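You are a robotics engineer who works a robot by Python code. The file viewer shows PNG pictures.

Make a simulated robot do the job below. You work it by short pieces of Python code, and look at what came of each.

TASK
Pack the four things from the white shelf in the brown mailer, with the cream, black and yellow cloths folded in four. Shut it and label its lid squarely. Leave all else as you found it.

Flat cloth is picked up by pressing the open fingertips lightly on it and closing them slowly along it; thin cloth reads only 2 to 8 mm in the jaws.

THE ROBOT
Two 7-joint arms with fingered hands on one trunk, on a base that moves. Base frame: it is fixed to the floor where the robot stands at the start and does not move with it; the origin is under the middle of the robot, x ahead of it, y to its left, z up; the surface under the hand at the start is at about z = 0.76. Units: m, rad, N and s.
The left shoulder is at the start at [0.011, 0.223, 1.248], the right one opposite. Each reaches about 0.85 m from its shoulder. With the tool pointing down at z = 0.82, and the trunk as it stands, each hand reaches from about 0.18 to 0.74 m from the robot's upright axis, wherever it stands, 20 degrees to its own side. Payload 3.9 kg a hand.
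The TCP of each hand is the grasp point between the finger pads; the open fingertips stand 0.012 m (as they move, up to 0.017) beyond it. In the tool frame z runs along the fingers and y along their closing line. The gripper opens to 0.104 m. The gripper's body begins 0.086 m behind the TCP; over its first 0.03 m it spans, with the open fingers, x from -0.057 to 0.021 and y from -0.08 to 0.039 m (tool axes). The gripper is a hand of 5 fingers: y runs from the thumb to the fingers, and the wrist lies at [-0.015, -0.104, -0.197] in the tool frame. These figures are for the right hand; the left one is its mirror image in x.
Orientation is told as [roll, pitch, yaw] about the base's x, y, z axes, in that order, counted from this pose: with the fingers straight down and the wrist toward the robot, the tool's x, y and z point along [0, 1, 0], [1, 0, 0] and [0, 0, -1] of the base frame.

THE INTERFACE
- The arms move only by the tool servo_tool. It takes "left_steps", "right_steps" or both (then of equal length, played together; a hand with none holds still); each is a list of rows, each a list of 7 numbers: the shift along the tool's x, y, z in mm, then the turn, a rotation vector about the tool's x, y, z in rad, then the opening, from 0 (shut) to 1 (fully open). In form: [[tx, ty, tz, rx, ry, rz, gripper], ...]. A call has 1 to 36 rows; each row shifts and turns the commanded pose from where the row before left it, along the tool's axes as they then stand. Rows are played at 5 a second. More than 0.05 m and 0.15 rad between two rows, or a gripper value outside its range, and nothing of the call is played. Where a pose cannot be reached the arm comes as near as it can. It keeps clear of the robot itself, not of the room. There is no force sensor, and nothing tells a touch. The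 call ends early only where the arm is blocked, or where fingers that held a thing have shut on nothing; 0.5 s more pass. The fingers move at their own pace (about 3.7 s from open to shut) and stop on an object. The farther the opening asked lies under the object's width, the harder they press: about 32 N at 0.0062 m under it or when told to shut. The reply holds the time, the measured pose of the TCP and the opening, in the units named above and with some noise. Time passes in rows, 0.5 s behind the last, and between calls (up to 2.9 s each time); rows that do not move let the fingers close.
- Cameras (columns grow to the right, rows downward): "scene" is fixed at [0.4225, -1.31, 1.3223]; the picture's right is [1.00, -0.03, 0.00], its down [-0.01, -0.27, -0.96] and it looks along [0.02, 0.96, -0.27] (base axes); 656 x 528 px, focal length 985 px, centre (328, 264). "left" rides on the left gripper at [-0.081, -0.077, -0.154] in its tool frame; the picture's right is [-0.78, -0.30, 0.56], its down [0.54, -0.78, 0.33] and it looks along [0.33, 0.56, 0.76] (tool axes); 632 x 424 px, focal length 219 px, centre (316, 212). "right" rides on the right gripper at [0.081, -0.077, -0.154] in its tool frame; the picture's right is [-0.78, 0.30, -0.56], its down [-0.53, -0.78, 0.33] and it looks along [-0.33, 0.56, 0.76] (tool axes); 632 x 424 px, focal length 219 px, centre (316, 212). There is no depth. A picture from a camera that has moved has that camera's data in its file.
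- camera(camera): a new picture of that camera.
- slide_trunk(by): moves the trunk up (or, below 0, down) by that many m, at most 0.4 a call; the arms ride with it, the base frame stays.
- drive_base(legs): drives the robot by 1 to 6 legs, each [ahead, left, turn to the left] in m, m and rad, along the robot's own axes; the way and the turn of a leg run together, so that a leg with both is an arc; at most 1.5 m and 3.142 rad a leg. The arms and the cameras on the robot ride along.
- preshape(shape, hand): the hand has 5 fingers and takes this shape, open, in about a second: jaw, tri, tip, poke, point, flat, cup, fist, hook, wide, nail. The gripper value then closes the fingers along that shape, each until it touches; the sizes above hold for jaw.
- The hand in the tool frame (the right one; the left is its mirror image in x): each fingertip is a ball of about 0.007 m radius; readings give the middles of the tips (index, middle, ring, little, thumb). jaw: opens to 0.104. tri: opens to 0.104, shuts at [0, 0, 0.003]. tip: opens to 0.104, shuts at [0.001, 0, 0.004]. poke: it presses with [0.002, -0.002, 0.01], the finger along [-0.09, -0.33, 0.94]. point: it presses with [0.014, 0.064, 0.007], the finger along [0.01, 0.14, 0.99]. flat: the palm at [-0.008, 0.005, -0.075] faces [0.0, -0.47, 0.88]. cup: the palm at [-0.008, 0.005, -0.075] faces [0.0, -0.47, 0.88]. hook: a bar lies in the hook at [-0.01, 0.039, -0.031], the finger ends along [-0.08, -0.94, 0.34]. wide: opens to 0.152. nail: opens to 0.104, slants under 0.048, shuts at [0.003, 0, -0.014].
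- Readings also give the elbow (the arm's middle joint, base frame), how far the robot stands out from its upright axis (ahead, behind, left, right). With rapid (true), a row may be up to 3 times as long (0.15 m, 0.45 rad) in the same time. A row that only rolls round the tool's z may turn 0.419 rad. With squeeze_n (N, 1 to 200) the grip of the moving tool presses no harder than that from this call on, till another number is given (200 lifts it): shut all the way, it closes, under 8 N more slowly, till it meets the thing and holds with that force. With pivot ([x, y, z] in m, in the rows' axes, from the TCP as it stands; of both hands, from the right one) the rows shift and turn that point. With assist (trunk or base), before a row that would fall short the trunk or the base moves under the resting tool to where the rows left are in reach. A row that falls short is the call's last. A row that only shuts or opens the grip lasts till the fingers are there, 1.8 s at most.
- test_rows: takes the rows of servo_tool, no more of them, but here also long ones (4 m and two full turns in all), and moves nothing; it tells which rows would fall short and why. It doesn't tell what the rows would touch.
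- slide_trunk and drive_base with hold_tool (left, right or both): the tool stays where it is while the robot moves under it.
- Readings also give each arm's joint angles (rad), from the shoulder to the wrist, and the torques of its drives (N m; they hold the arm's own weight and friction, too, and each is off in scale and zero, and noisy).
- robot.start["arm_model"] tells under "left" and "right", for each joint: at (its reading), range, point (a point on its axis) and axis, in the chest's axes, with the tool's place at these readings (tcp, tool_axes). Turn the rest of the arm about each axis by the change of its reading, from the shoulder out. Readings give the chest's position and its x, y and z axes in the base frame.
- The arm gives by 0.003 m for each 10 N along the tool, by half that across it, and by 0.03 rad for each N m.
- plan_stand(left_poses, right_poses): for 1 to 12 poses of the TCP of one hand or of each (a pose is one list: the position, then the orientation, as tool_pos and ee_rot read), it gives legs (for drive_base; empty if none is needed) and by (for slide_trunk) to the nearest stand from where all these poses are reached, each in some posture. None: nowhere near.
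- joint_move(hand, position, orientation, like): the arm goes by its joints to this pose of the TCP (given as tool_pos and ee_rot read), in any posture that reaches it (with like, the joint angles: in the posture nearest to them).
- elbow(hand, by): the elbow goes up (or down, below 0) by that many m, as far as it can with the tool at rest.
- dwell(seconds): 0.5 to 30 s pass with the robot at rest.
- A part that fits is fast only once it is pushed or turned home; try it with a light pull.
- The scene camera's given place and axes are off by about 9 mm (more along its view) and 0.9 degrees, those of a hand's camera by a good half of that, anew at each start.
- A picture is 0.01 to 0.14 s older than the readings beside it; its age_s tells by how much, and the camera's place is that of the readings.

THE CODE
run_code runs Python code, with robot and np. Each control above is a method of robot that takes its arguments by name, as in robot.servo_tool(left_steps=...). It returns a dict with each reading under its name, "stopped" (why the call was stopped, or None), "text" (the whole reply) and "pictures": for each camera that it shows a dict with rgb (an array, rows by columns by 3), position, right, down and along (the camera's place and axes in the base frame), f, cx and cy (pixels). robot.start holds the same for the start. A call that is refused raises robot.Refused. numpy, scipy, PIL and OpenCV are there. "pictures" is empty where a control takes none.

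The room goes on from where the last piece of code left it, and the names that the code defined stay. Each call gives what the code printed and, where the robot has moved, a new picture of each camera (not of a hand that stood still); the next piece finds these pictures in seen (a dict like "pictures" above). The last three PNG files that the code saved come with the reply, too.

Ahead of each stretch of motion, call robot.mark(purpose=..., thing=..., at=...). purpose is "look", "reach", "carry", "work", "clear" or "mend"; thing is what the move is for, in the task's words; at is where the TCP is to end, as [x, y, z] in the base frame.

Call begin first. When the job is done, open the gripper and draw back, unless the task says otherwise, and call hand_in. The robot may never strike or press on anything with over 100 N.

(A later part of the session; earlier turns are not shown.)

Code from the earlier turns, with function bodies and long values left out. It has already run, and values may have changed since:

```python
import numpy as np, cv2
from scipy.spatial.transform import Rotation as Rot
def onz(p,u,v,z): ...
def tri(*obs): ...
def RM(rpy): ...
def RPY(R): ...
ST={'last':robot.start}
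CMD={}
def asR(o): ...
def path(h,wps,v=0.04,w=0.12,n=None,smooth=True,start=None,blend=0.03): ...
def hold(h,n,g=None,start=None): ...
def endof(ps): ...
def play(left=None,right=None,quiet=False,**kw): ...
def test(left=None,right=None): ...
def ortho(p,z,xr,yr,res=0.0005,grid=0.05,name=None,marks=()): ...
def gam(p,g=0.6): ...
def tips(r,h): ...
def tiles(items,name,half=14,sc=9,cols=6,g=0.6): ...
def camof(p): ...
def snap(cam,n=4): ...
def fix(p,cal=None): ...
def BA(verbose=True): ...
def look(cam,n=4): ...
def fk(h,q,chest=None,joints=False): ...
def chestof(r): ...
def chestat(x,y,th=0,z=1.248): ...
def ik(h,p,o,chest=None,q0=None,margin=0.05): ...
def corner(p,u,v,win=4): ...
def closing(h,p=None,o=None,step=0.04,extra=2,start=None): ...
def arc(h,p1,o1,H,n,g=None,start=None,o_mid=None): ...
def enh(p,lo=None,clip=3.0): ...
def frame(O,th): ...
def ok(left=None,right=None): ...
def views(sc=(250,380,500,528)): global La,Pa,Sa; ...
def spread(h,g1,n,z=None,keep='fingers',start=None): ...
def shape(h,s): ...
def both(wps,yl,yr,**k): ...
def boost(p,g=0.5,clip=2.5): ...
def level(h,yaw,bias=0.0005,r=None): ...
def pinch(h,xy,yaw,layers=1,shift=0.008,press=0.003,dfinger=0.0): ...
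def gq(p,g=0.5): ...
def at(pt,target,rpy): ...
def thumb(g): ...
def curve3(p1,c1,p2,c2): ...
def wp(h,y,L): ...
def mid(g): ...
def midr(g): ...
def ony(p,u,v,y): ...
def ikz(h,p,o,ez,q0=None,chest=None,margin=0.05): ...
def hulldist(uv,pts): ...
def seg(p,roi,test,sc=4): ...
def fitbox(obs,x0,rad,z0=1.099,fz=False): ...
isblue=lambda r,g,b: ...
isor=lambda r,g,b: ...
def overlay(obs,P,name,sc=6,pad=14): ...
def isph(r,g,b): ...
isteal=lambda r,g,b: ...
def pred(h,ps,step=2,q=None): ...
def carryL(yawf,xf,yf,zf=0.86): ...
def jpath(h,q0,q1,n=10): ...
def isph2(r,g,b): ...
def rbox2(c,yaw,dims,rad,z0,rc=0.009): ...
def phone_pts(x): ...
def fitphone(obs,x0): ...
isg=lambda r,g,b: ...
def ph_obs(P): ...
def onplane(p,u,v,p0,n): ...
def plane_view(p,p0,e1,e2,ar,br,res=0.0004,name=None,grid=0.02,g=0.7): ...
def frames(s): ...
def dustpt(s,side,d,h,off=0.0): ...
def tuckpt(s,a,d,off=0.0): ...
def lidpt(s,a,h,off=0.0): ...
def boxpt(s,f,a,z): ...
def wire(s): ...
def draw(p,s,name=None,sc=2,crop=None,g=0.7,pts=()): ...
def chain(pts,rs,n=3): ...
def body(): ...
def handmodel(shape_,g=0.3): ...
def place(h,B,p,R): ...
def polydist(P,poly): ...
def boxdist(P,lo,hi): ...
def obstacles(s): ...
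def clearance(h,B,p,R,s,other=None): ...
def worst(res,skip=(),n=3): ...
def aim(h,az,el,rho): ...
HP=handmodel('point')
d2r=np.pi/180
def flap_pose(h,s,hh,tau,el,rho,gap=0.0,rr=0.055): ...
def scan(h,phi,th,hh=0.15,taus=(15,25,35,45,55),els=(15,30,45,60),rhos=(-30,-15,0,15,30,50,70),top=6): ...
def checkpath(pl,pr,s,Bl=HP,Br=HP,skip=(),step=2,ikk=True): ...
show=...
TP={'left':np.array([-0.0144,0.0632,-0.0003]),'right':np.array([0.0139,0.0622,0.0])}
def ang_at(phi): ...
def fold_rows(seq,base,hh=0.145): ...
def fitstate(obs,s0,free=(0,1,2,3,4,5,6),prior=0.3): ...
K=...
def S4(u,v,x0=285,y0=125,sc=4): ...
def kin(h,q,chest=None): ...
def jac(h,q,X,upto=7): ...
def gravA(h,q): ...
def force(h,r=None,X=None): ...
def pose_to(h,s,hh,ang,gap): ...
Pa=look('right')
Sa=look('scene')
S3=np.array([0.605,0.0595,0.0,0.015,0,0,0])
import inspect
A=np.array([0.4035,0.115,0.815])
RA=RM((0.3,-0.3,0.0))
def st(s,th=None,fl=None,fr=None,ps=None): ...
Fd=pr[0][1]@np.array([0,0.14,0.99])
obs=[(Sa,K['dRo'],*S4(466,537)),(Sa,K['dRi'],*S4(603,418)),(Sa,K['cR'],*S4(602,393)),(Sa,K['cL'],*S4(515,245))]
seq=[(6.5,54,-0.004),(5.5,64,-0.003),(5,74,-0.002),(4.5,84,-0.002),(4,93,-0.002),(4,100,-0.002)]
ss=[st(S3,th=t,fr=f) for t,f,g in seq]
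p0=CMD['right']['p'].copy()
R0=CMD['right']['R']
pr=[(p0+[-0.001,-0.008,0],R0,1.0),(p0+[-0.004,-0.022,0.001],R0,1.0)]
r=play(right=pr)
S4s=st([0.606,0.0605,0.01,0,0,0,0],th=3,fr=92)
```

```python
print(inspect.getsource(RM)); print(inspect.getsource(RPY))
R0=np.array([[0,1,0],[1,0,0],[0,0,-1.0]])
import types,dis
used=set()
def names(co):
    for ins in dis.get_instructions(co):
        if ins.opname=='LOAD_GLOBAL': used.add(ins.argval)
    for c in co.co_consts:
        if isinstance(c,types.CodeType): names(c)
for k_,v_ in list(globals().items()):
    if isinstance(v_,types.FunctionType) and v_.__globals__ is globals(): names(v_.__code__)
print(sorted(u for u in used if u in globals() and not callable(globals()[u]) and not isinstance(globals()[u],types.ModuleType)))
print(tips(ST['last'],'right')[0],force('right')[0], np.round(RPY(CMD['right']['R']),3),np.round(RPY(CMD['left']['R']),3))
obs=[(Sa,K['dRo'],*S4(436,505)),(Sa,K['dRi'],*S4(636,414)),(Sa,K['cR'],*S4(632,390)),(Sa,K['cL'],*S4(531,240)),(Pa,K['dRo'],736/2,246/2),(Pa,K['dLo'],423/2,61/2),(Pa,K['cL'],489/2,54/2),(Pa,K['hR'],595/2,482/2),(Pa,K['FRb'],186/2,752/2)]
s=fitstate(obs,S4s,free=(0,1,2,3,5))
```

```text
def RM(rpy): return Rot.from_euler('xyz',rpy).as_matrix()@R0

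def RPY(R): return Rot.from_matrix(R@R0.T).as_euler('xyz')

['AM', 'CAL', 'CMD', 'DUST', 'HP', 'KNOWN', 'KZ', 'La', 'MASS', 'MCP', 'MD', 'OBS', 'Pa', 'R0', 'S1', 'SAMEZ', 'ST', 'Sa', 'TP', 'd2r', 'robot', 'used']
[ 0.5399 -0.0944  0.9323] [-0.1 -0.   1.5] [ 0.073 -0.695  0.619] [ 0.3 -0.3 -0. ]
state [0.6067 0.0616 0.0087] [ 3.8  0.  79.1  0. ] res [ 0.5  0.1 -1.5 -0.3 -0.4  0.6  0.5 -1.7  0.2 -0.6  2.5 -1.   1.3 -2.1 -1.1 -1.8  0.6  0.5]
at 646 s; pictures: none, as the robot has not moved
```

```python
S4s=s.copy()
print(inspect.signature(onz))
for z in (0.785,0.79):
    print(z,[np.round(onz(Pa,u/2,v/2,z),4).tolist() for u,v in [(250,550),(490,498),(200,437),(438,436)]])
print('right wall inner y',S4s[1]-0.137)
for f in (100,110,120,130):
    s_=st(S4s,th=4,fr=f); p,R,g=pose_to('right',s_,0.10,(42,50,85),-0.002)
    c=clearance('right',HP,p,R,s_,place('left',handmodel('jaw',0.03),A,RA)); print(f,np.round(p,3),np.round(p+R@TP['right'],3),worst(c,[('tip','dR')],5))
```

```text
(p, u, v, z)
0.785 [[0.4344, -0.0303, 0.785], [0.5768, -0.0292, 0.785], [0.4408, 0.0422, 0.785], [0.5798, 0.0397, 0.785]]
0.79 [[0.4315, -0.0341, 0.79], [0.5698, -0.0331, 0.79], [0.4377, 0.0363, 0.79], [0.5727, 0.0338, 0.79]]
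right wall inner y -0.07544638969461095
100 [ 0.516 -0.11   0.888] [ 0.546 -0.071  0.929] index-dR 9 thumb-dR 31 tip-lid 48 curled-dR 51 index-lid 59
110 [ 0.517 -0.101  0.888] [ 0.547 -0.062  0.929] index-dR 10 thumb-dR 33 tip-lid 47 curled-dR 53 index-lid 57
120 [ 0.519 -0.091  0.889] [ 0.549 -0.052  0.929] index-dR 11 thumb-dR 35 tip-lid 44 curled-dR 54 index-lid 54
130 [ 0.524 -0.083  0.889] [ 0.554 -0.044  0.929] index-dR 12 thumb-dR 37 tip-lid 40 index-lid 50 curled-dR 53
at 646 s; pictures: none, as the robot has not moved
```

```python
pc=CMD['right']['p'].copy(); Rc=CMD['right']['R']
pr=[(pc+[0.001,-0.012,0],Rc,1.0),(pc+[0.003,-0.022,0.0],Rc,1.0)]
robot.mark(purpose='clear',thing="mailer's right dust flap",at=pr[-1][0].tolist())
r=play(right=pr)
print(r['right_fingertips'][0],tips(r,'right')[0],'F right',force('right')[0])
show(st(S4s,fr=72))
```

```text
t=647.3 stopped=None base=[0.0585, -0.2071, 0.013]
 right [0.5106, -0.1557, 0.89] [0.077, -0.7, 0.616] w=0.0000 err(mm)=[-1.  -0.2  0.7] elbow=[0.201, -0.557, 0.974]
[0.0142, 0.0631, -0.0002] [ 0.5411 -0.1168  0.9316] F right [ 0.5 -1.2  1.2]
at 647 s; pictures: scene, right, a.png, b.png, c.png
```

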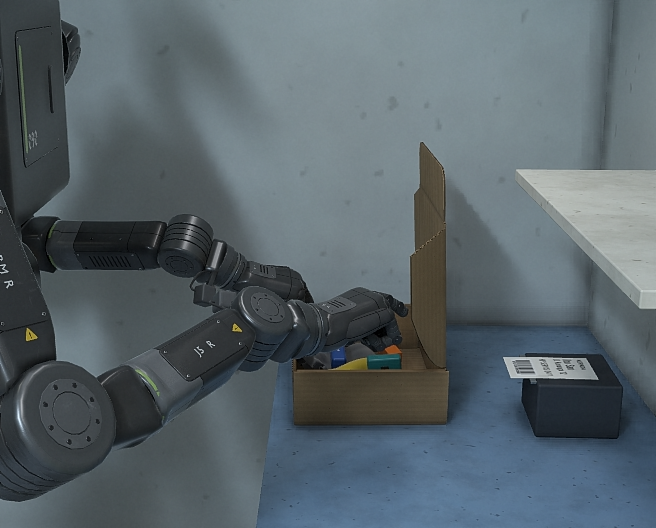

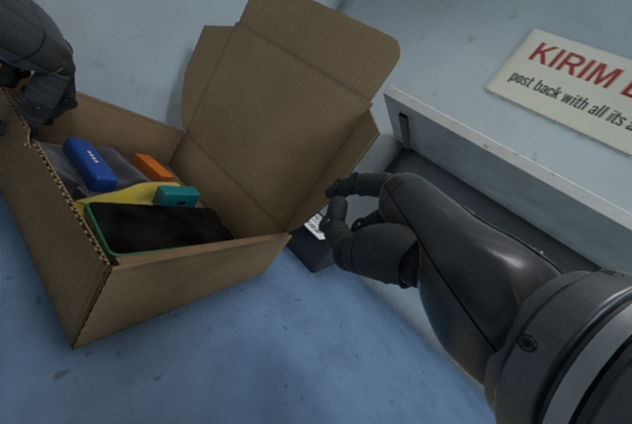

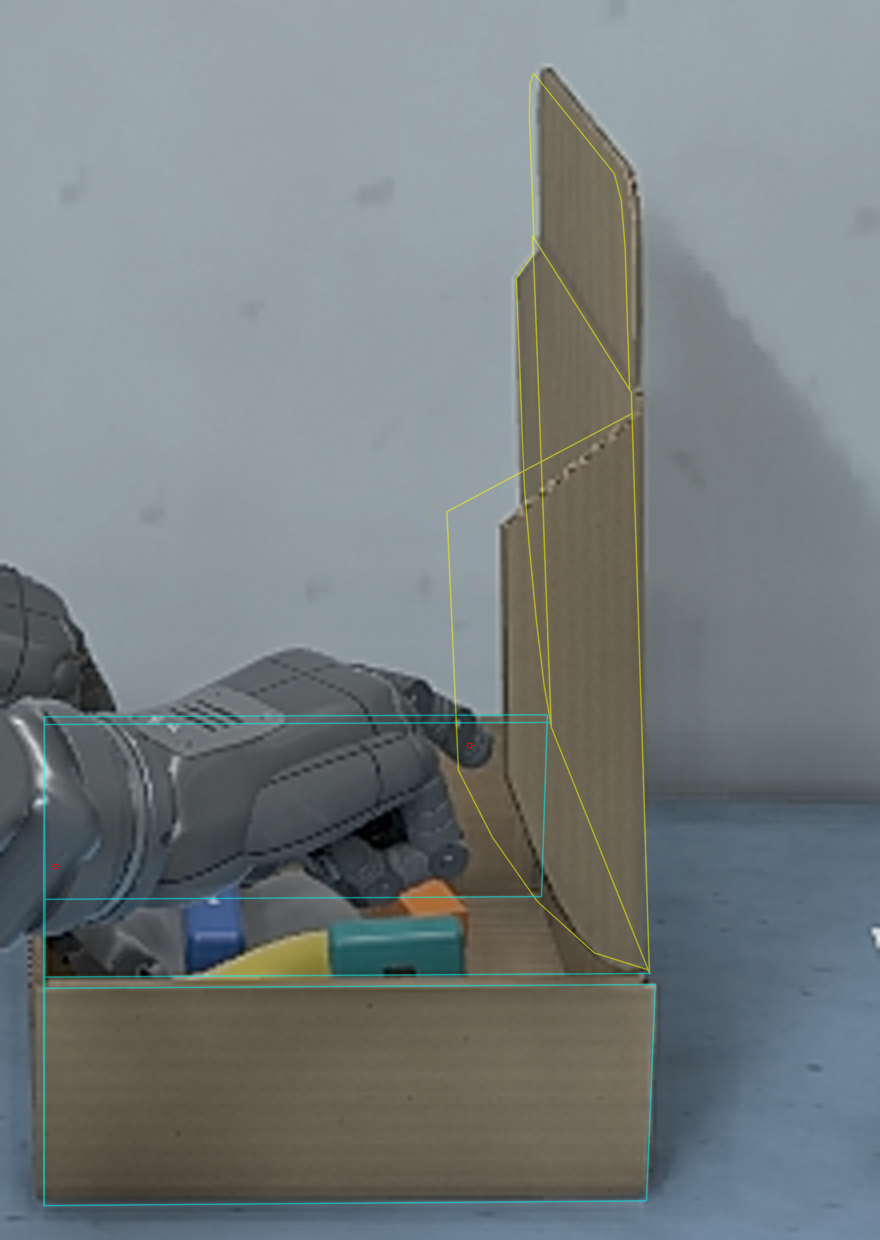

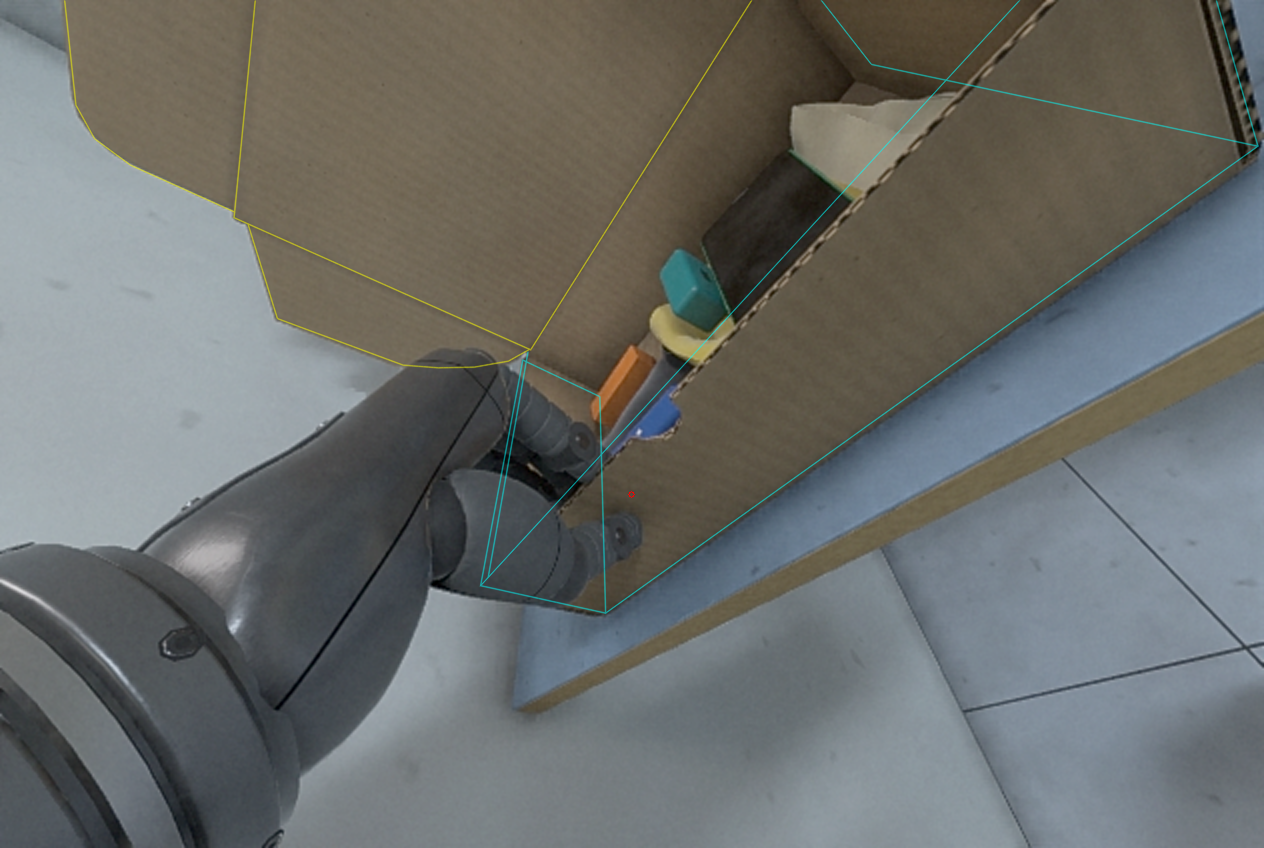

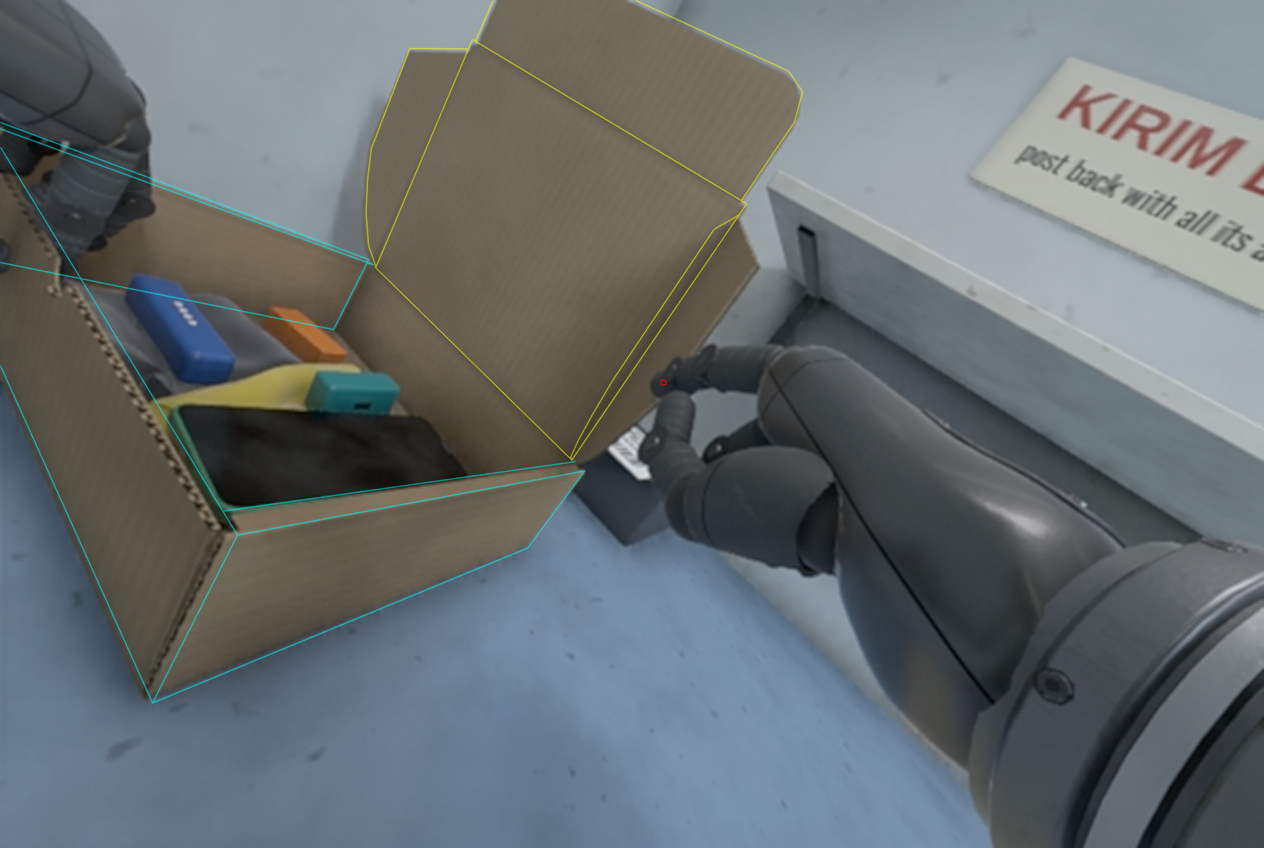

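```python
obs=[(Sa,K['dRo'],*S4(502,524)),(Sa,K['dRi'],*S4(640,414)),(Sa,K['cR'],*S4(638,390)),(Sa,K['cL'],*S4(541,240)),(Pa,K['dRo'],758/2,266/2),(Pa,K['dLo'],410/2,50/2),(Pa,K['cL'],474/2,41/2),(Pa,K['hR'],573/2,462/2),(Pa,K['FRb'],148/2,694/2),(Pa,K['cR'],748/2,204/2)]
s=fitstate(obs,st(S4s,fr=45),free=(0,1,2,3,5)); S5=s.copy()
print(ST['last']['time'])
Sb=look('scene'); print(Sb.get('age_s'),[k for k in Sb.keys()])
d=np.abs(Sb['rgb'].astype(int)-Sa['rgb'].astype(int)).max(2); print(d.max(),(d>25).sum())
draw(Sb,s,'a.png',4,(285,125,505,435))
```

```text
state [0.607  0.0623 0.0064] [ 3.2  0.  48.   0. ] res [ 0.2  0.3 -0.8 -0.6 -0.3  0.3 -0.8 -1.9  0.7 -1.5  1.7 -0.   0.   0.4 -1.7 -2.3  0.9  1.6 -1.5  0.1]
647.3
0.022 ['position', 'right', 'down', 'along', 'f', 'cx', 'cy', 'age_s', 'rgb', 'cam', 'raw']
4 0
at 647 s; pictures: a.png
```

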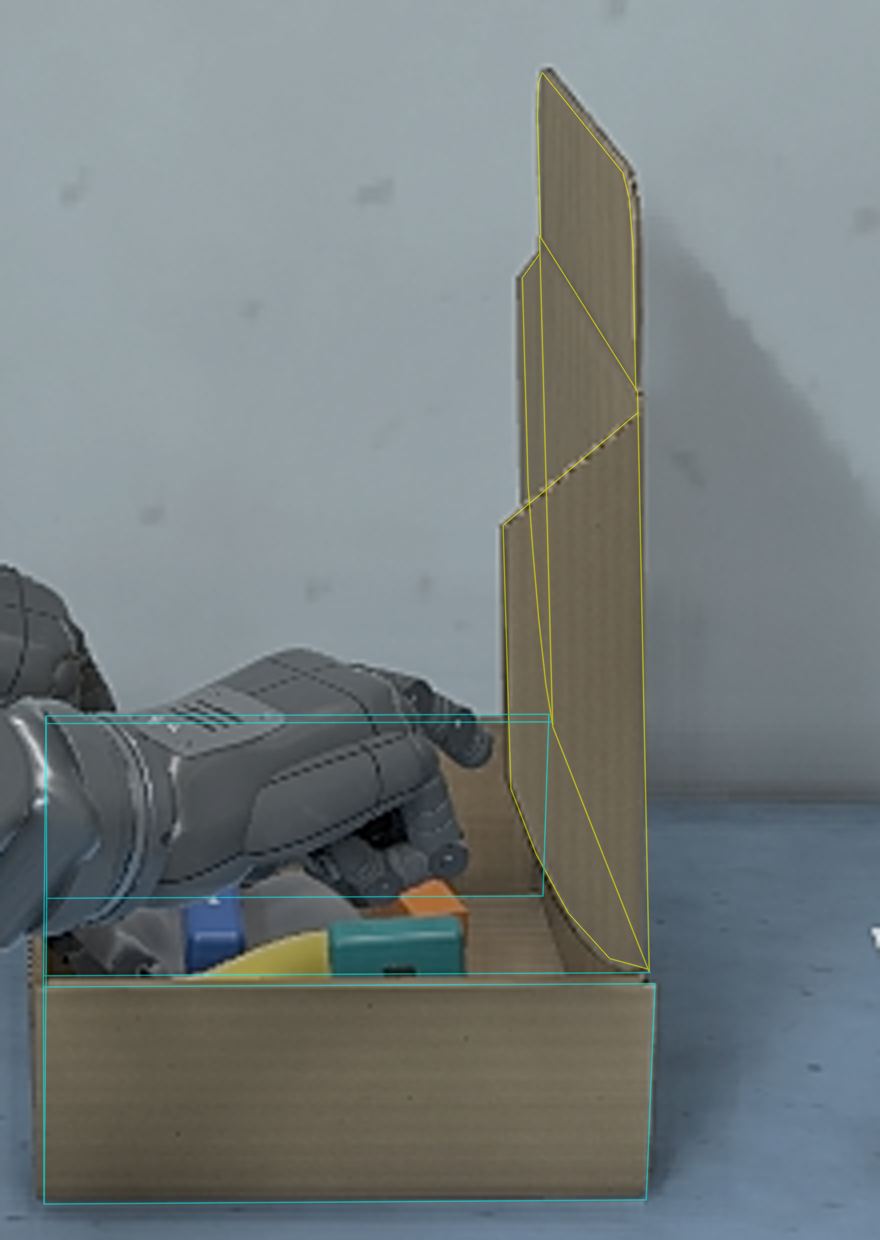

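```python
def face_pose(h,s,d,hh,ang,gap=0.0,tp=None):
    sg=1 if h=='left' else -1; R=aim(h,s[2]-sg*ang[0]*d2r,ang[1]*d2r,ang[2]*d2r)
    T=dustpt(s,sg,d,hh,0.010+gap); return T-R@(TP[h] if tp is None else tp),R,1.0
print(TP)
def score(h,p,R,s,skip,B=HP,ez=0.95):
    c=clearance(h,B,p,R,s)
    wall=min(v for k,v in c.items() if k[1]=='wall'); oth=min((v,k) for k,v in c.items() if k[1]!='wall' and k not in skip)
    return wall,oth
import itertools
stages={'edge0':(st(S5,th=3,fl=0),None),'edge25':(st(S5,th=8,fl=25),None),'f90':(st(S5,th=8,fl=90,fr=90),(0.048,0.12)),'t30':(st(S5,th=30,fl=98,fr=98),(0.045,0.13)),'t56':(st(S5,th=56,fl=100,fr=100),(0.045,0.135))}
for nm,(s_,dh) in stages.items():
    res=[]
    for tau,el,rho in itertools.product((20,30,40,50),(5,20,35,50),(-20,0,20,40,60)):
        p,R,_=pose_to('left',s_,0.10,(tau,el,rho),0.0) if dh is None else face_pose('left',s_,*dh,(tau,el,rho))
        w_,o_=score('left',p,R,s_,[('tip','dL'),('index','dL')] if dh is None else [('tip','dL')])
        wr=p+R@[0.015,-0.104,-0.197]
        res.append((min(w_-0.008,o_[0],0.02),tau,el,rho,round(w_*1000),round(o_[0]*1000),o_[1],np.round(wr,2).tolist()))
    res.sort(key=lambda x:-x[0]); print(nm)
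    for x in res[:14]: print('  ',x[1:])
```

```text
{'left': array([-0.0144,  0.0632, -0.0003]), 'right': array([0.0139, 0.0622, 0.    ])}
edge0
   (30, 5, 0, 34, 16, ('thumb', 'dL'), [0.36, 0.22, 0.92])
   (20, 20, 20, 26, 15, ('thumb', 'dL'), [0.36, 0.2, 0.92])
   (20, 35, 20, 24, 15, ('thumb', 'dL'), [0.37, 0.2, 0.97])
   (30, 20, 0, 31, 14, ('thumb', 'dL'), [0.36, 0.22, 0.97])
   (20, 50, 20, 24, 14, ('thumb', 'dL'), [0.38, 0.19, 1.03])
   (20, 5, 0, 43, 14, ('thumb', 'dL'), [0.37, 0.18, 0.92])
   (30, 5, -20, 33, 13, ('thumb', 'dL'), [0.36, 0.22, 0.98])
   (40, 5, 0, 21, 18, ('thumb', 'dL'), [0.36, 0.26, 0.92])
   (40, 5, -20, 20, 14, ('thumb', 'dL'), [0.36, 0.26, 0.98])
   (30, 35, 0, 29, 12, ('thumb', 'dL'), [0.38, 0.21, 1.02])
   (20, 20, 0, 43, 12, ('thumb', 'dL'), [0.37, 0.18, 0.97])
   (20, 5, -20, 42, 11, ('thumb', 'dL'), [0.38, 0.18, 0.98])
   (40, 20, -20, 24, 11, ('thumb', 'dL'), [0.37, 0.25, 1.03])
   (20, 35, 0, 44, 9, ('thumb', 'dL'), [0.39, 0.17, 1.02])
edge25
   (20, 20, 20, 33, 19, ('thumb', 'dL'), [0.33, 0.2, 0.92])
   (20, 35, 20, 30, 18, ('thumb', 'dL'), [0.33, 0.19, 0.97])
   (30, 5, 0, 40, 18, ('thumb', 'dL'), [0.32, 0.21, 0.92])
   (40, 5, 0, 27, 18, ('thumb', 'dL'), [0.32, 0.26, 0.92])
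   (20, 5, 0, 49, 17, ('thumb', 'dL'), [0.34, 0.17, 0.92])
   (20, 50, 20, 31, 17, ('thumb', 'dL'), [0.35, 0.19, 1.02])
   (30, 20, 0, 38, 16, ('thumb', 'dL'), [0.33, 0.21, 0.97])
   (20, 20, 0, 50, 16, ('thumb', 'dL'), [0.34, 0.17, 0.97])
   (30, 5, 20, 23, 15, ('wrist', 'front'), [0.33, 0.23, 0.87])
   (30, 35, 0, 36, 14, ('thumb', 'dL'), [0.34, 0.2, 1.02])
   (20, 35, 0, 51, 14, ('thumb', 'dL'), [0.35, 0.17, 1.02])
   (40, 20, 0, 22, 16, ('thumb', 'dL'), [0.32, 0.25, 0.97])
   (30, 5, -20, 40, 13, ('thumb', 'dL'), [0.33, 0.21, 0.98])
   (20, 5, -20, 49, 13, ('thumb', 'dL'), [0.34, 0.17, 0.98])
f90
   (50, 5, 20, 24, 14, ('index', 'dL'), [0.3, 0.27, 0.88])
   (50, 5, 0, 41, 14, ('index', 'dL'), [0.29, 0.25, 0.94])
   (50, 20, 0, 43, 12, ('thumb', 'dL'), [0.29, 0.25, 0.99])
   (40, 5, 40, 35, 12, ('index', 'dL'), [0.31, 0.25, 0.84])
   (40, 5, 20, 63, 11, ('index', 'dL'), [0.29, 0.22, 0.88])
   (50, 5, -20, 45, 11, ('thumb', 'dL'), [0.29, 0.24, 1.0])
   (40, 20, 40, 21, 11, ('index', 'dL'), [0.3, 0.27, 0.89])
   (40, 5, 0, 80, 11, ('index', 'dL'), [0.28, 0.2, 0.94])
   (50, 35, 20, 19, 12, ('index', 'dL'), [0.29, 0.27, 0.99])
   (40, 20, 20, 55, 10, ('index', 'dL'), [0.28, 0.23, 0.94])
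   (40, 20, 0, 75, 10, ('thumb', 'dL'), [0.29, 0.2, 0.99])
   (40, 35, 40, 17, 10, ('index', 'dL'), [0.29, 0.27, 0.96])
   (40, 35, 20, 52, 9, ('index', 'dL'), [0.29, 0.23, 0.99])
   (40, 5, -20, 80, 9, ('thumb', 'dL'), [0.29, 0.2, 1.0])
t30
   (50, 5, 20, 31, 14, ('thumb', 'dL'), [0.26, 0.26, 0.86])
   (40, 20, 40, 29, 13, ('index', 'dL'), [0.26, 0.26, 0.87])
   (40, 5, 40, 43, 12, ('curled', 'sideL2'), [0.27, 0.25, 0.81])
   (50, 20, 20, 24, 11, ('thumb', 'dL'), [0.25, 0.27, 0.91])
   (40, 35, 40, 25, 11, ('index', 'dL'), [0.25, 0.27, 0.93])
   (30, 20, 60, 23, 10, ('index', 'dL'), [0.26, 0.27, 0.84])
   (40, 5, 20, 70, 10, ('thumb', 'dL'), [0.25, 0.22, 0.86])
   (30, 20, 40, 58, 10, ('index', 'dL'), [0.25, 0.22, 0.87])
   (30, 35, 60, 17, 9, ('index', 'dL'), [0.25, 0.27, 0.91])
   (30, 5, 20, 86, 8, ('thumb', 'dL'), [0.25, 0.17, 0.86])
   (50, 5, 0, 49, 8, ('thumb', 'dL'), [0.25, 0.24, 0.91])
   (30, 35, 40, 55, 8, ('thumb', 'dL'), [0.24, 0.22, 0.93])
   (40, 20, 20, 63, 7, ('thumb', 'dL'), [0.24, 0.22, 0.91])
   (50, 35, 20, 27, 7, ('thumb', 'dL'), [0.25, 0.26, 0.97])
t56
   (30, 35, 60, 20, 7, ('curled', 'front'), [0.22, 0.27, 0.86])
   (30, 50, 60, 22, 4, ('index', 'dL'), [0.22, 0.27, 0.92])
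   (40, 35, 40, 28, 4, ('thumb', 'dL'), [0.22, 0.26, 0.88])
   (20, 20, -20, 118, 3, ('thumb', 'dL'), [0.25, 0.1, 0.97])
   (50, 35, 20, 29, 2, ('thumb', 'dL'), [0.22, 0.26, 0.92])
   (50, 20, 20, 26, 2, ('curled', 'sideL2'), [0.22, 0.27, 0.86])
   (30, 35, -20, 113, 2, ('thumb', 'dL'), [0.26, 0.12, 1.01])
   (40, 50, 40, 34, 2, ('thumb', 'dL'), [0.22, 0.26, 0.94])
   (30, 50, 0, 104, 1, ('index', 'dL'), [0.26, 0.13, 1.01])
   (20, 35, 0, 120, 1, ('index', 'dL'), [0.24, 0.1, 0.96])
   (50, 5, -20, 55, 1, ('curled', 'sideL'), [0.22, 0.24, 0.92])
   (20, 35, 20, 99, 0, ('thumb', 'dL'), [0.22, 0.13, 0.92])
   (20, 35, -20, 120, 0, ('index', 'dL'), [0.28, 0.09, 1.01])
   (40, 50, -20, 108, 0, ('palm', 'tuck'), [0.28, 0.13, 1.04])
at 647 s; pictures: none, as the robot has not moved
```

```python
from scipy.optimize import minimize
def best(h,s,d,hh,x0,wallm=0.010):
    sk=[('tip','dL' if h=='left' else 'dR')]
    def f(x):
        p,R,_=face_pose(h,s,d,hh,x); w_,o_=score(h,p,R,s,sk); return -min(w_-wallm,o_[0],0.016)*1000+0.0004*np.sum((x-x0)**2)
    r_=minimize(f,np.array(x0,float),method='Nelder-Mead',options=dict(xatol=1,fatol=0.1,maxfev=120,initial_simplex=np.array(x0)+np.vstack([np.zeros(3),np.eye(3)*10])))
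    p,R,_=face_pose(h,s,d,hh,r_.x); w_,o_=score(h,p,R,s,sk)
    q,e,a,el=ikz(h,p,R,0.96)
    return np.round(r_.x),round(w_*1000),round(o_[0]*1000),o_[1],'ik',e,a,np.round(el,2),np.round(q,2)
for hh in (0.115,0.135,0.155):
    for th in (8,30,45,56):
        s_=st(S5,th=th,fl=96,fr=96); print(hh,th,'z',round(dustpt(s_,1,0.051,hh)[2],3),*best('left',s_,0.051,hh,(35,30,40)))
```

```text
0.115 8 z 0.944 [49.  2. 28.] 26 16 ('index', 'dL') ik 0.0 0.0 [0.04 0.17 0.96] [-0.15  0.49  0.16  1.28 -0.27  0.8   1.94]
0.115 30 z 0.911 [51. 15. 17.] 25 15 ('index', 'dL') ik 0.0 0.0 [-0.02  0.15  0.96] [-0.34  0.4   0.38  1.56 -0.9   0.65  2.5 ]
0.115 45 z 0.882 [41. 34. 40.] 21 10 ('index', 'dL') ik 0.0 0.0 [-0.03  0.14  0.96] [-0.36  0.38  0.42  1.55 -1.    0.63  2.08]
0.115 56 z 0.859 [39. 39. 45.] 16 6 ('thumb', 'sideL2') ik 0.0 0.0 [-0.03  0.14  0.96] [-0.36  0.38  0.43  1.52 -1.08  0.65  2.03]
0.135 8 z 0.964 [49.  4. 26.] 26 16 ('index', 'dL') ik 0.0 0.0 [0.02 0.17 0.96] [-0.2   0.47  0.24  1.42 -0.42  0.71  2.09]
0.135 30 z 0.929 [52.  9. 15.] 27 16 ('index', 'dL') ik 0.0 0.0 [-0.03  0.15  0.96] [-0.36  0.39  0.41  1.58 -0.82  0.68  2.53]
0.135 45 z 0.897 [43. 24. 36.] 23 12 ('index', 'dL') ik 0.0 0.0 [-0.03  0.14  0.96] [-0.38  0.37  0.41  1.5  -0.74  0.71  1.97]
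0.135 56 z 0.87 [35. 36. 51.] 19 7 ('thumb', 'dL') ik 0.0 0.0 [-0.04  0.14  0.96] [-0.4   0.35  0.45  1.52 -0.91  0.69  1.81]
0.155 8 z 0.983 [49.  6. 24.] 26 16 ('index', 'dL') ik 0.0 0.0 [0.01 0.16 0.96] [-0.25  0.45  0.33  1.56 -0.65  0.63  2.34]
0.155 30 z 0.946 [51.  6. 10.] 35 16 ('index', 'dL') ik 0.0 0.0 [-0.04  0.13  0.96] [-0.4   0.35  0.46  1.69 -0.9   0.66  2.71]
0.155 45 z 0.911 [55. 12.  2.] 27 16 ('thumb', 'dL') ik 0.0 0.0 [-0.05  0.12  0.96] [-0.44  0.29  0.55  1.73  1.94 -0.77 -0.15]
0.155 56 z 0.882 [56. 11. -4.] 26 16 ('index', 'dL') ik 0.0 0.0 [-0.06  0.11  0.96] [-0.45  0.28  0.56  1.69  1.89 -0.8  -0.07]
at 647 s; pictures: none, as the robot has not moved
```

```python
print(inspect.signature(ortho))
Tr=boxpt(S5,0.132,-0.142,0.845); print(Tr)
ortho(gq(Pa,0.7),0.838,(0.38,0.64),(-0.13,0.0),0.0003,0.02,'a.png',[Tr])
Rr=aim('right',38*d2r,84*d2r,90*d2r); print(np.round(RPY(Rr),2),np.round(Rr@[0,0.14,0.99],2))
tcp=lambda h,T,R: np.array(T)-R@TP[h]
pr=path('right',[(tcp('right',Tr+[0,0,0.025],Rr),Rr,1.0),(tcp('right',Tr,Rr),Rr,1.0)],v=0.03,w=0.13,blend=0.012)
q=checkpath(None,pr,S5,Bl=handmodel('jaw',0.03),step=1)
```

```text
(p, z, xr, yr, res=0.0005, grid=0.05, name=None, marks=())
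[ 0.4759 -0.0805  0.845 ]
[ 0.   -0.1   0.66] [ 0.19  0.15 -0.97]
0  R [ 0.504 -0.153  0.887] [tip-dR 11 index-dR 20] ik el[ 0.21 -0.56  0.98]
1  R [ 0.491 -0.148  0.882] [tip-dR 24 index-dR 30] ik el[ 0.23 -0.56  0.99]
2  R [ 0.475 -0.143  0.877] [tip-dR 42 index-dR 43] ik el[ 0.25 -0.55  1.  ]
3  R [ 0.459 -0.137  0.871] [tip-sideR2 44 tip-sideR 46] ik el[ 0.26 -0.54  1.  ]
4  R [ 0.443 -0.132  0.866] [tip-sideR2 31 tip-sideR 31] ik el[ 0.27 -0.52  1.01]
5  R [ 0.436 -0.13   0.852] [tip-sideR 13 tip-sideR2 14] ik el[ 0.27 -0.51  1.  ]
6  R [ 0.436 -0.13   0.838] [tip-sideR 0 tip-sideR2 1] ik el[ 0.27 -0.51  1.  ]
at 647 s; pictures: a.png
```

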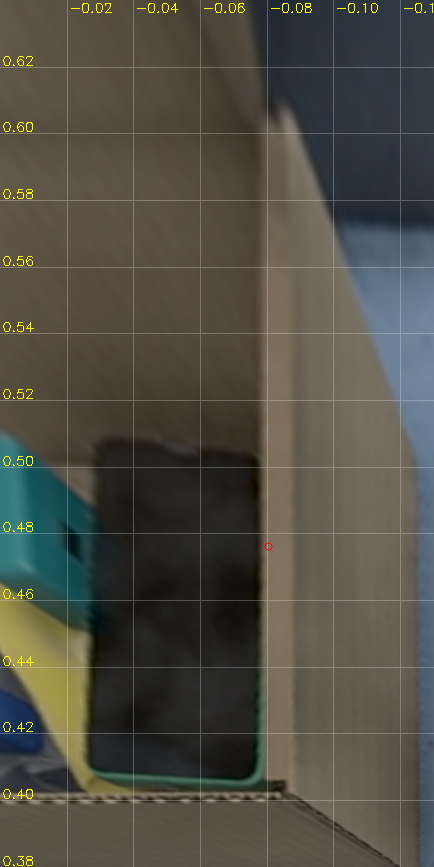

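```python
Tr=np.array([0.476,-0.0823,0.845])
pr=path('right',[(tcp('right',Tr+[0,0,0.025],Rr),Rr,1.0),(tcp('right',Tr+[0,0,0.002],Rr),Rr,1.0)],v=0.03,w=0.13,blend=0.012)
pr+=[(tcp('right',Tr+[0,0,-0.003],Rr),Rr,1.0),(tcp('right',Tr+[0,0,-0.005],Rr),Rr,1.0)]
robot.mark(purpose='reach',thing="mailer's right wall",at=pr[-1][0].tolist())
r=play(right=pr)
print(r['right_fingertips'][0],tips(r,'right')[0],'F right',force('right'))
S5[1]=0.061
show(S5)
```

```text
t=649.6 stopped=None base=[0.0585, -0.2072, 0.013]
 right [0.4346, -0.1308, 0.8357] [0.003, -0.113, 0.663] w=0.0000 err(mm)=[-1.2  0.5  2.2] elbow=[0.271, -0.514, 1.003]
[0.0142, 0.0631, -0.0002] [ 0.4753 -0.081   0.8431] F right (array([ 1.2, -0.5, -1.5]), array([ 0.55,  1.24, -0.22, -0.05,  0.04,  0.2 , -0.2 ]))
at 650 s; pictures: scene, right, a.png, b.png, c.png
```

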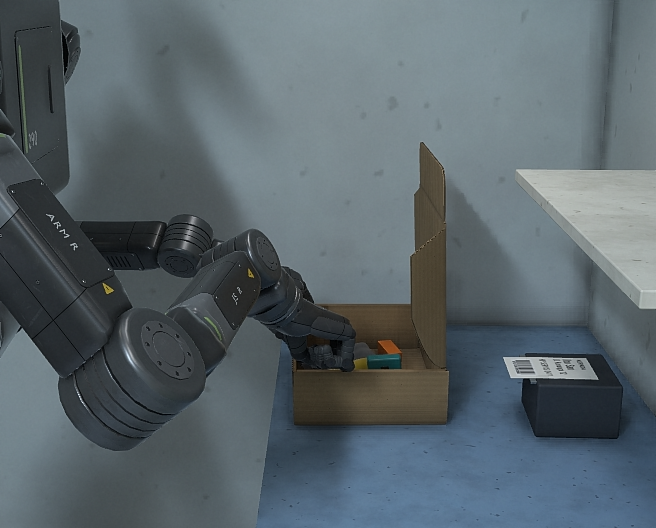

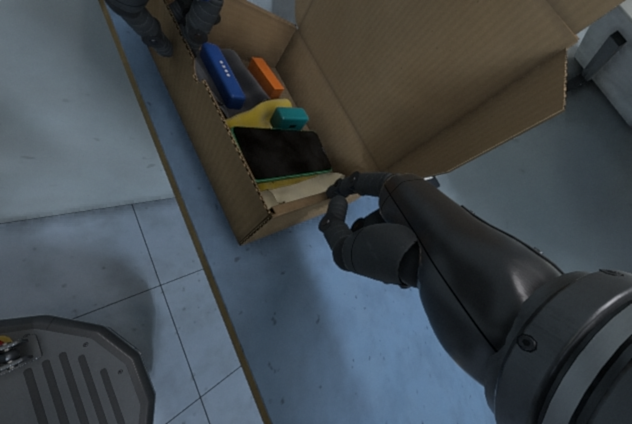

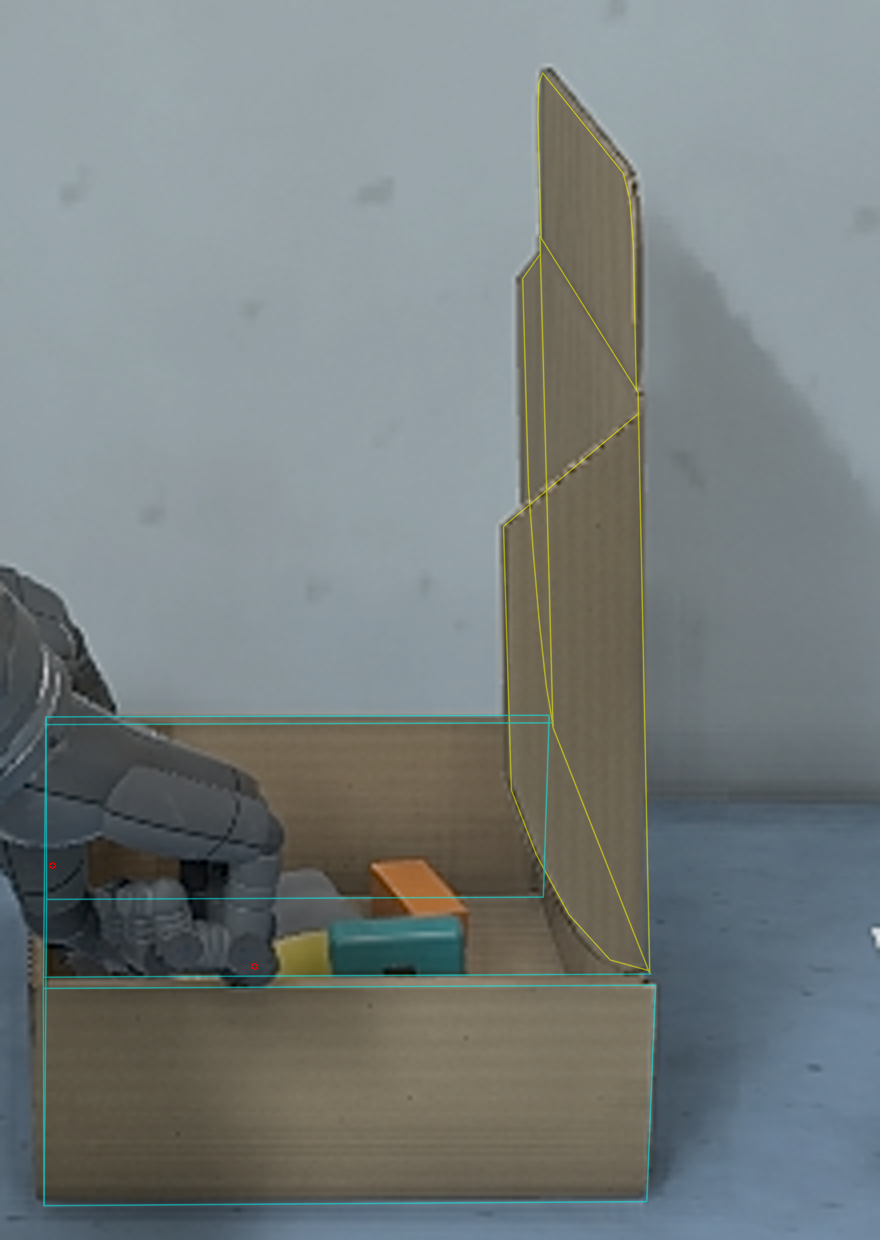

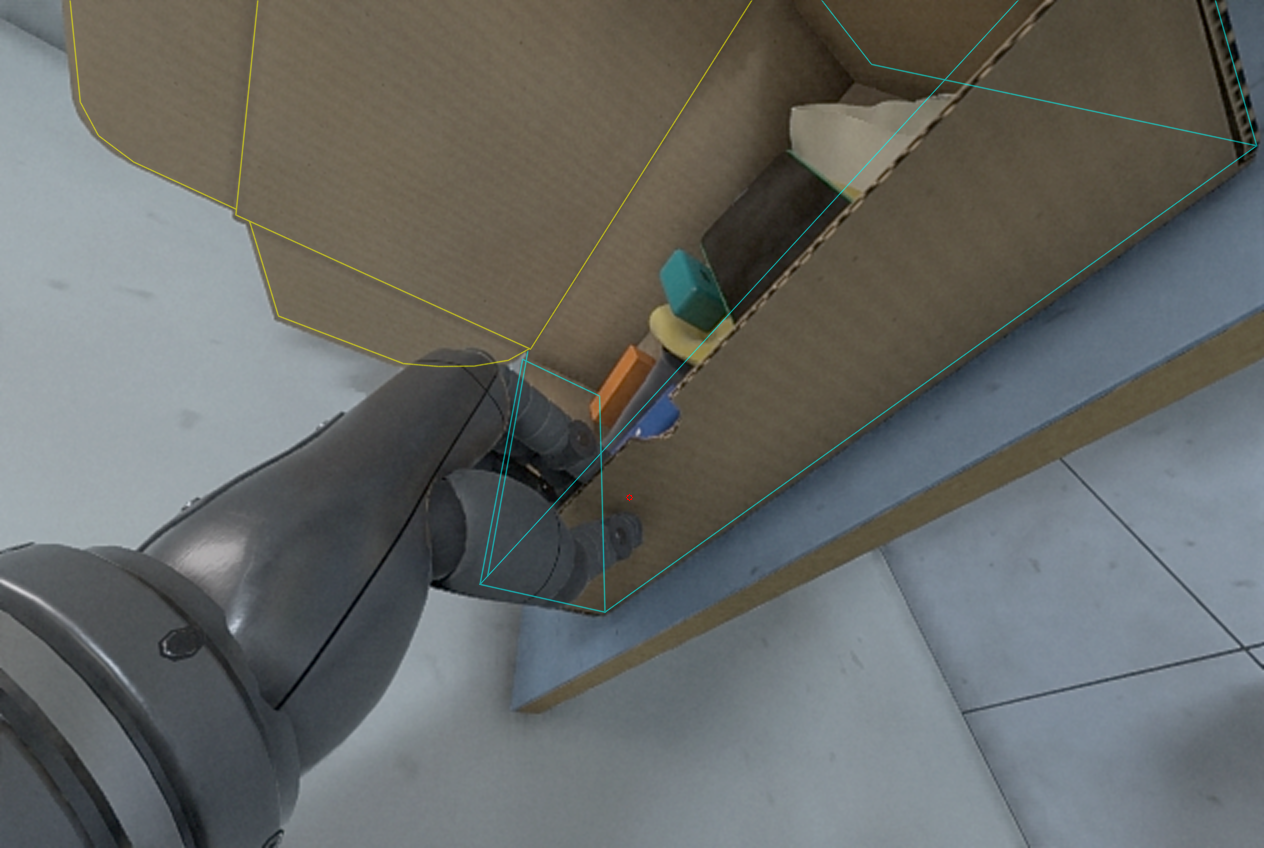

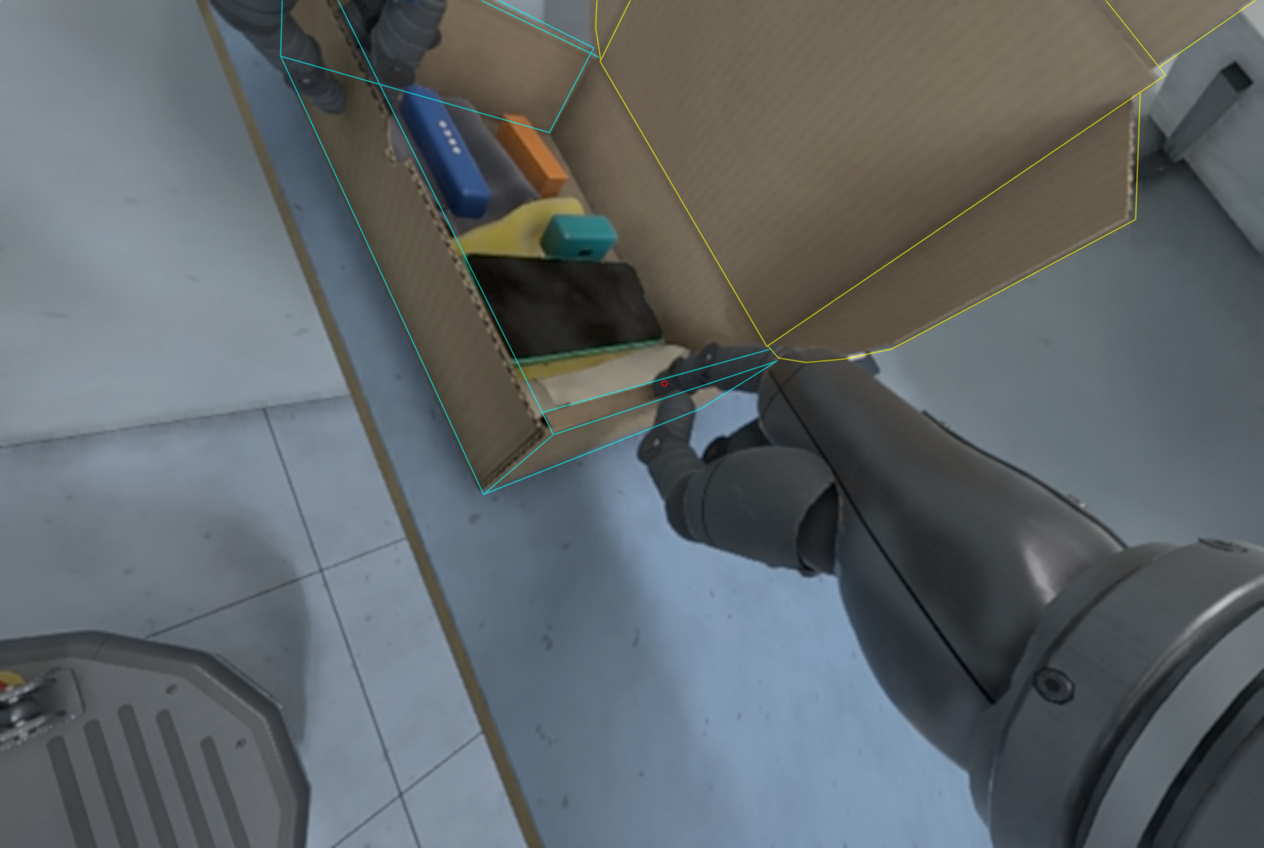

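```python
HH=0.12
seqL=[(3.2,0,0.003,(32,20,8)),(4.5,3,-0.003,(32,20,8)),(6.5,8,-0.007,(32,20,8)),(8,15,-0.010,(33,20,9)),(9,22,-0.010,(34,20,10)),(9,30,-0.009,(35,20,12)),(9,38,-0.008,(36,20,14)),(9,46,-0.007,(37,21,16))]
ssL=[st(S5,th=t,fl=f) for t,f,g,a_ in seqL]
def edge_pose(h,s,hh,ang,gap,over=0.004):
    p,R,_=pose_to(h,s,hh,ang,gap); return (p+R@np.array([0,0.14,0.99])*over,R,1.0)
plS=[edge_pose('left',s_,HH,a_,g) for s_,(t,f,g,a_) in zip(ssL,seqL)]
p_in,R_in,_=edge_pose('left',ssL[0],HH,seqL[0][3],0.005)
Fl=R_in@np.array([0,0.14,0.99]); p_pre=p_in-Fl*0.05+np.array([-0.012,-0.02,0])
print(p_in,p_pre,np.round(RPY(R_in),2))
pl1=path('left',[(A+[0,0,0.05],RA,0.3),(A+[0.03,0.02,0.10],Rot.from_matrix(np.array([RA,R_in])).mean().as_matrix(),0.5),(p_pre,R_in,0.6)],v=0.035,w=0.14,blend=0.02,start=dict(p=A,R=RA,g=0.3))
q=checkpath(pl1,None,S5,Bl=handmodel('jaw',0.5),step=2); print(np.round(q['left'],2))
pl2=path('left',[(p_in-Fl*0.02+[0,0.002,0],R_in,1.0),(p_in,R_in,1.0)],v=0.02,blend=0.005,start=dict(p=p_pre,R=R_in,g=1.0))
qq=q['left']
for (p,R,g),s_ in zip(pl2+plS,[S5]*len(pl2)+ssL):
    qq,e,a,el=ik('left',p,R,q0=qq); c=clearance('left',HP,p,R,s_)
    print(np.round(p+R@TP['left'],3),worst(c,n=4),e,a,np.round(el,2),np.round(qq,2))
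```

```text
[0.5811 0.2197 0.9306] [0.5256 0.2183 0.9467] [-1.22 -0.13  0.97]
1  L [0.404 0.115 0.855] [thumbtip-front 24 tip-front 31] ik el[-0.04  0.16  0.97]
3  L [0.412 0.121 0.88 ] [thumbtip-front 27 thumb-front 49] ik el[-0.05  0.16  0.98]
5  L [0.422 0.127 0.896] [thumbtip-front 36 thumb-front 58] ik el[-0.05  0.16  0.98]
7  L [0.433 0.135 0.913] [thumbtip-front 51 thumb-front 69] ik el[-0.06  0.15  0.98]
9  L [0.46  0.159 0.924] [thumbtip-front 71 tip-sideL 74] ik el[-0.04  0.16  0.97]
11  L [0.49  0.187 0.935] [palm-wall 49 fingers-wall 50] ik el[-0.02  0.16  0.97]
13  L [0.519 0.212 0.944] [palm-wall 26 fingers-wall 27] ik el[0.01 0.17 0.96]
14  L [0.526 0.218 0.947] [palm-wall 21 fingers-wall 22] ik el[0.01 0.17 0.96]
[-0.24  0.46  0.35  1.82  0.78 -0.35  0.98]
[0.57  0.268 0.967] palm-wall 19 curled-wall 20 tip-dL 21 index-wall 32 0.0 0.0 [0.02 0.17 0.96] [-0.22  0.47  0.33  1.8   0.78 -0.34  0.98]
[0.585 0.272 0.963] tip-dL 10 palm-wall 14 curled-wall 15 index-wall 27 0.0 0.0 [0.03 0.17 0.96] [-0.17  0.49  0.3   1.74  0.79 -0.33  0.97]
[0.6   0.276 0.959] tip-dL 6 palm-wall 10 curled-wall 11 index-dL 21 0.0 0.0 [0.05 0.18 0.96] [-0.12  0.5   0.27  1.68  0.8  -0.31  0.96]
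[0.613 0.27  0.955] tip-dL 5 index-dL 10 palm-wall 15 curled-wall 16 0.0 0.0 [0.06 0.17 0.96] [-0.08  0.49  0.25  1.64  0.78 -0.31  0.95]
[0.619 0.267 0.952] tip-dL 4 index-dL 5 thumb-dL 11 palm-wall 18 0.0 0.0 [0.07 0.17 0.96] [-0.05  0.47  0.24  1.63  0.77 -0.31  0.95]
[0.619 0.265 0.952] tip-dL 2 index-dL 4 thumb-dL 12 palm-wall 20 0.0 0.0 [0.07 0.17 0.96] [-0.06  0.47  0.24  1.63  0.77 -0.31  0.95]
[0.61  0.26  0.952] tip-dL -4 index-dL -1 thumb-dL 15 palm-wall 25 0.0 0.0 [0.06 0.16 0.95] [-0.08  0.45  0.26  1.67  0.75 -0.32  0.95]
[0.598 0.256 0.951] tip-dL -6 index-dL -3 thumb-dL 18 palm-wall 30 0.0 0.0 [0.05 0.16 0.95] [-0.12  0.43  0.27  1.71  0.74 -0.32  0.95]
[0.586 0.251 0.949] tip-dL -8 index-dL -3 thumb-dL 21 palm-wall 32 0.0 0.0 [0.03 0.17 0.96] [-0.18  0.47  0.25  1.73  0.79 -0.27  0.95]
[0.576 0.249 0.947] tip-dL -9 index-dL -3 thumb-dL 23 palm-wall 32 0.0 0.0 [0.02 0.18 0.97] [-0.23  0.53  0.23  1.73  0.83 -0.21  0.94]
[0.568 0.246 0.946] tip-dL -9 index-dL -3 thumb-dL 23 palm-wall 31 0.0 0.0 [0.01 0.2  0.98] [-0.27  0.6   0.18  1.73  0.87 -0.11  0.94]
[0.561 0.241 0.945] tip-dL -8 index-dL -3 thumb-dL 23 palm-wall 32 0.0 0.0 [0.   0.22 1.  ] [-0.31  0.67  0.13  1.72  0.89 -0.02  0.96]
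[0.555 0.236 0.944] tip-dL -7 index-dL -2 thumb-dL 22 palm-wall 33 0.0 0.0 [-0.    0.23  1.01] [-0.34  0.72  0.1   1.72  0.89  0.04  0.96]
at 650 s; pictures: none, as the robot has not moved
```

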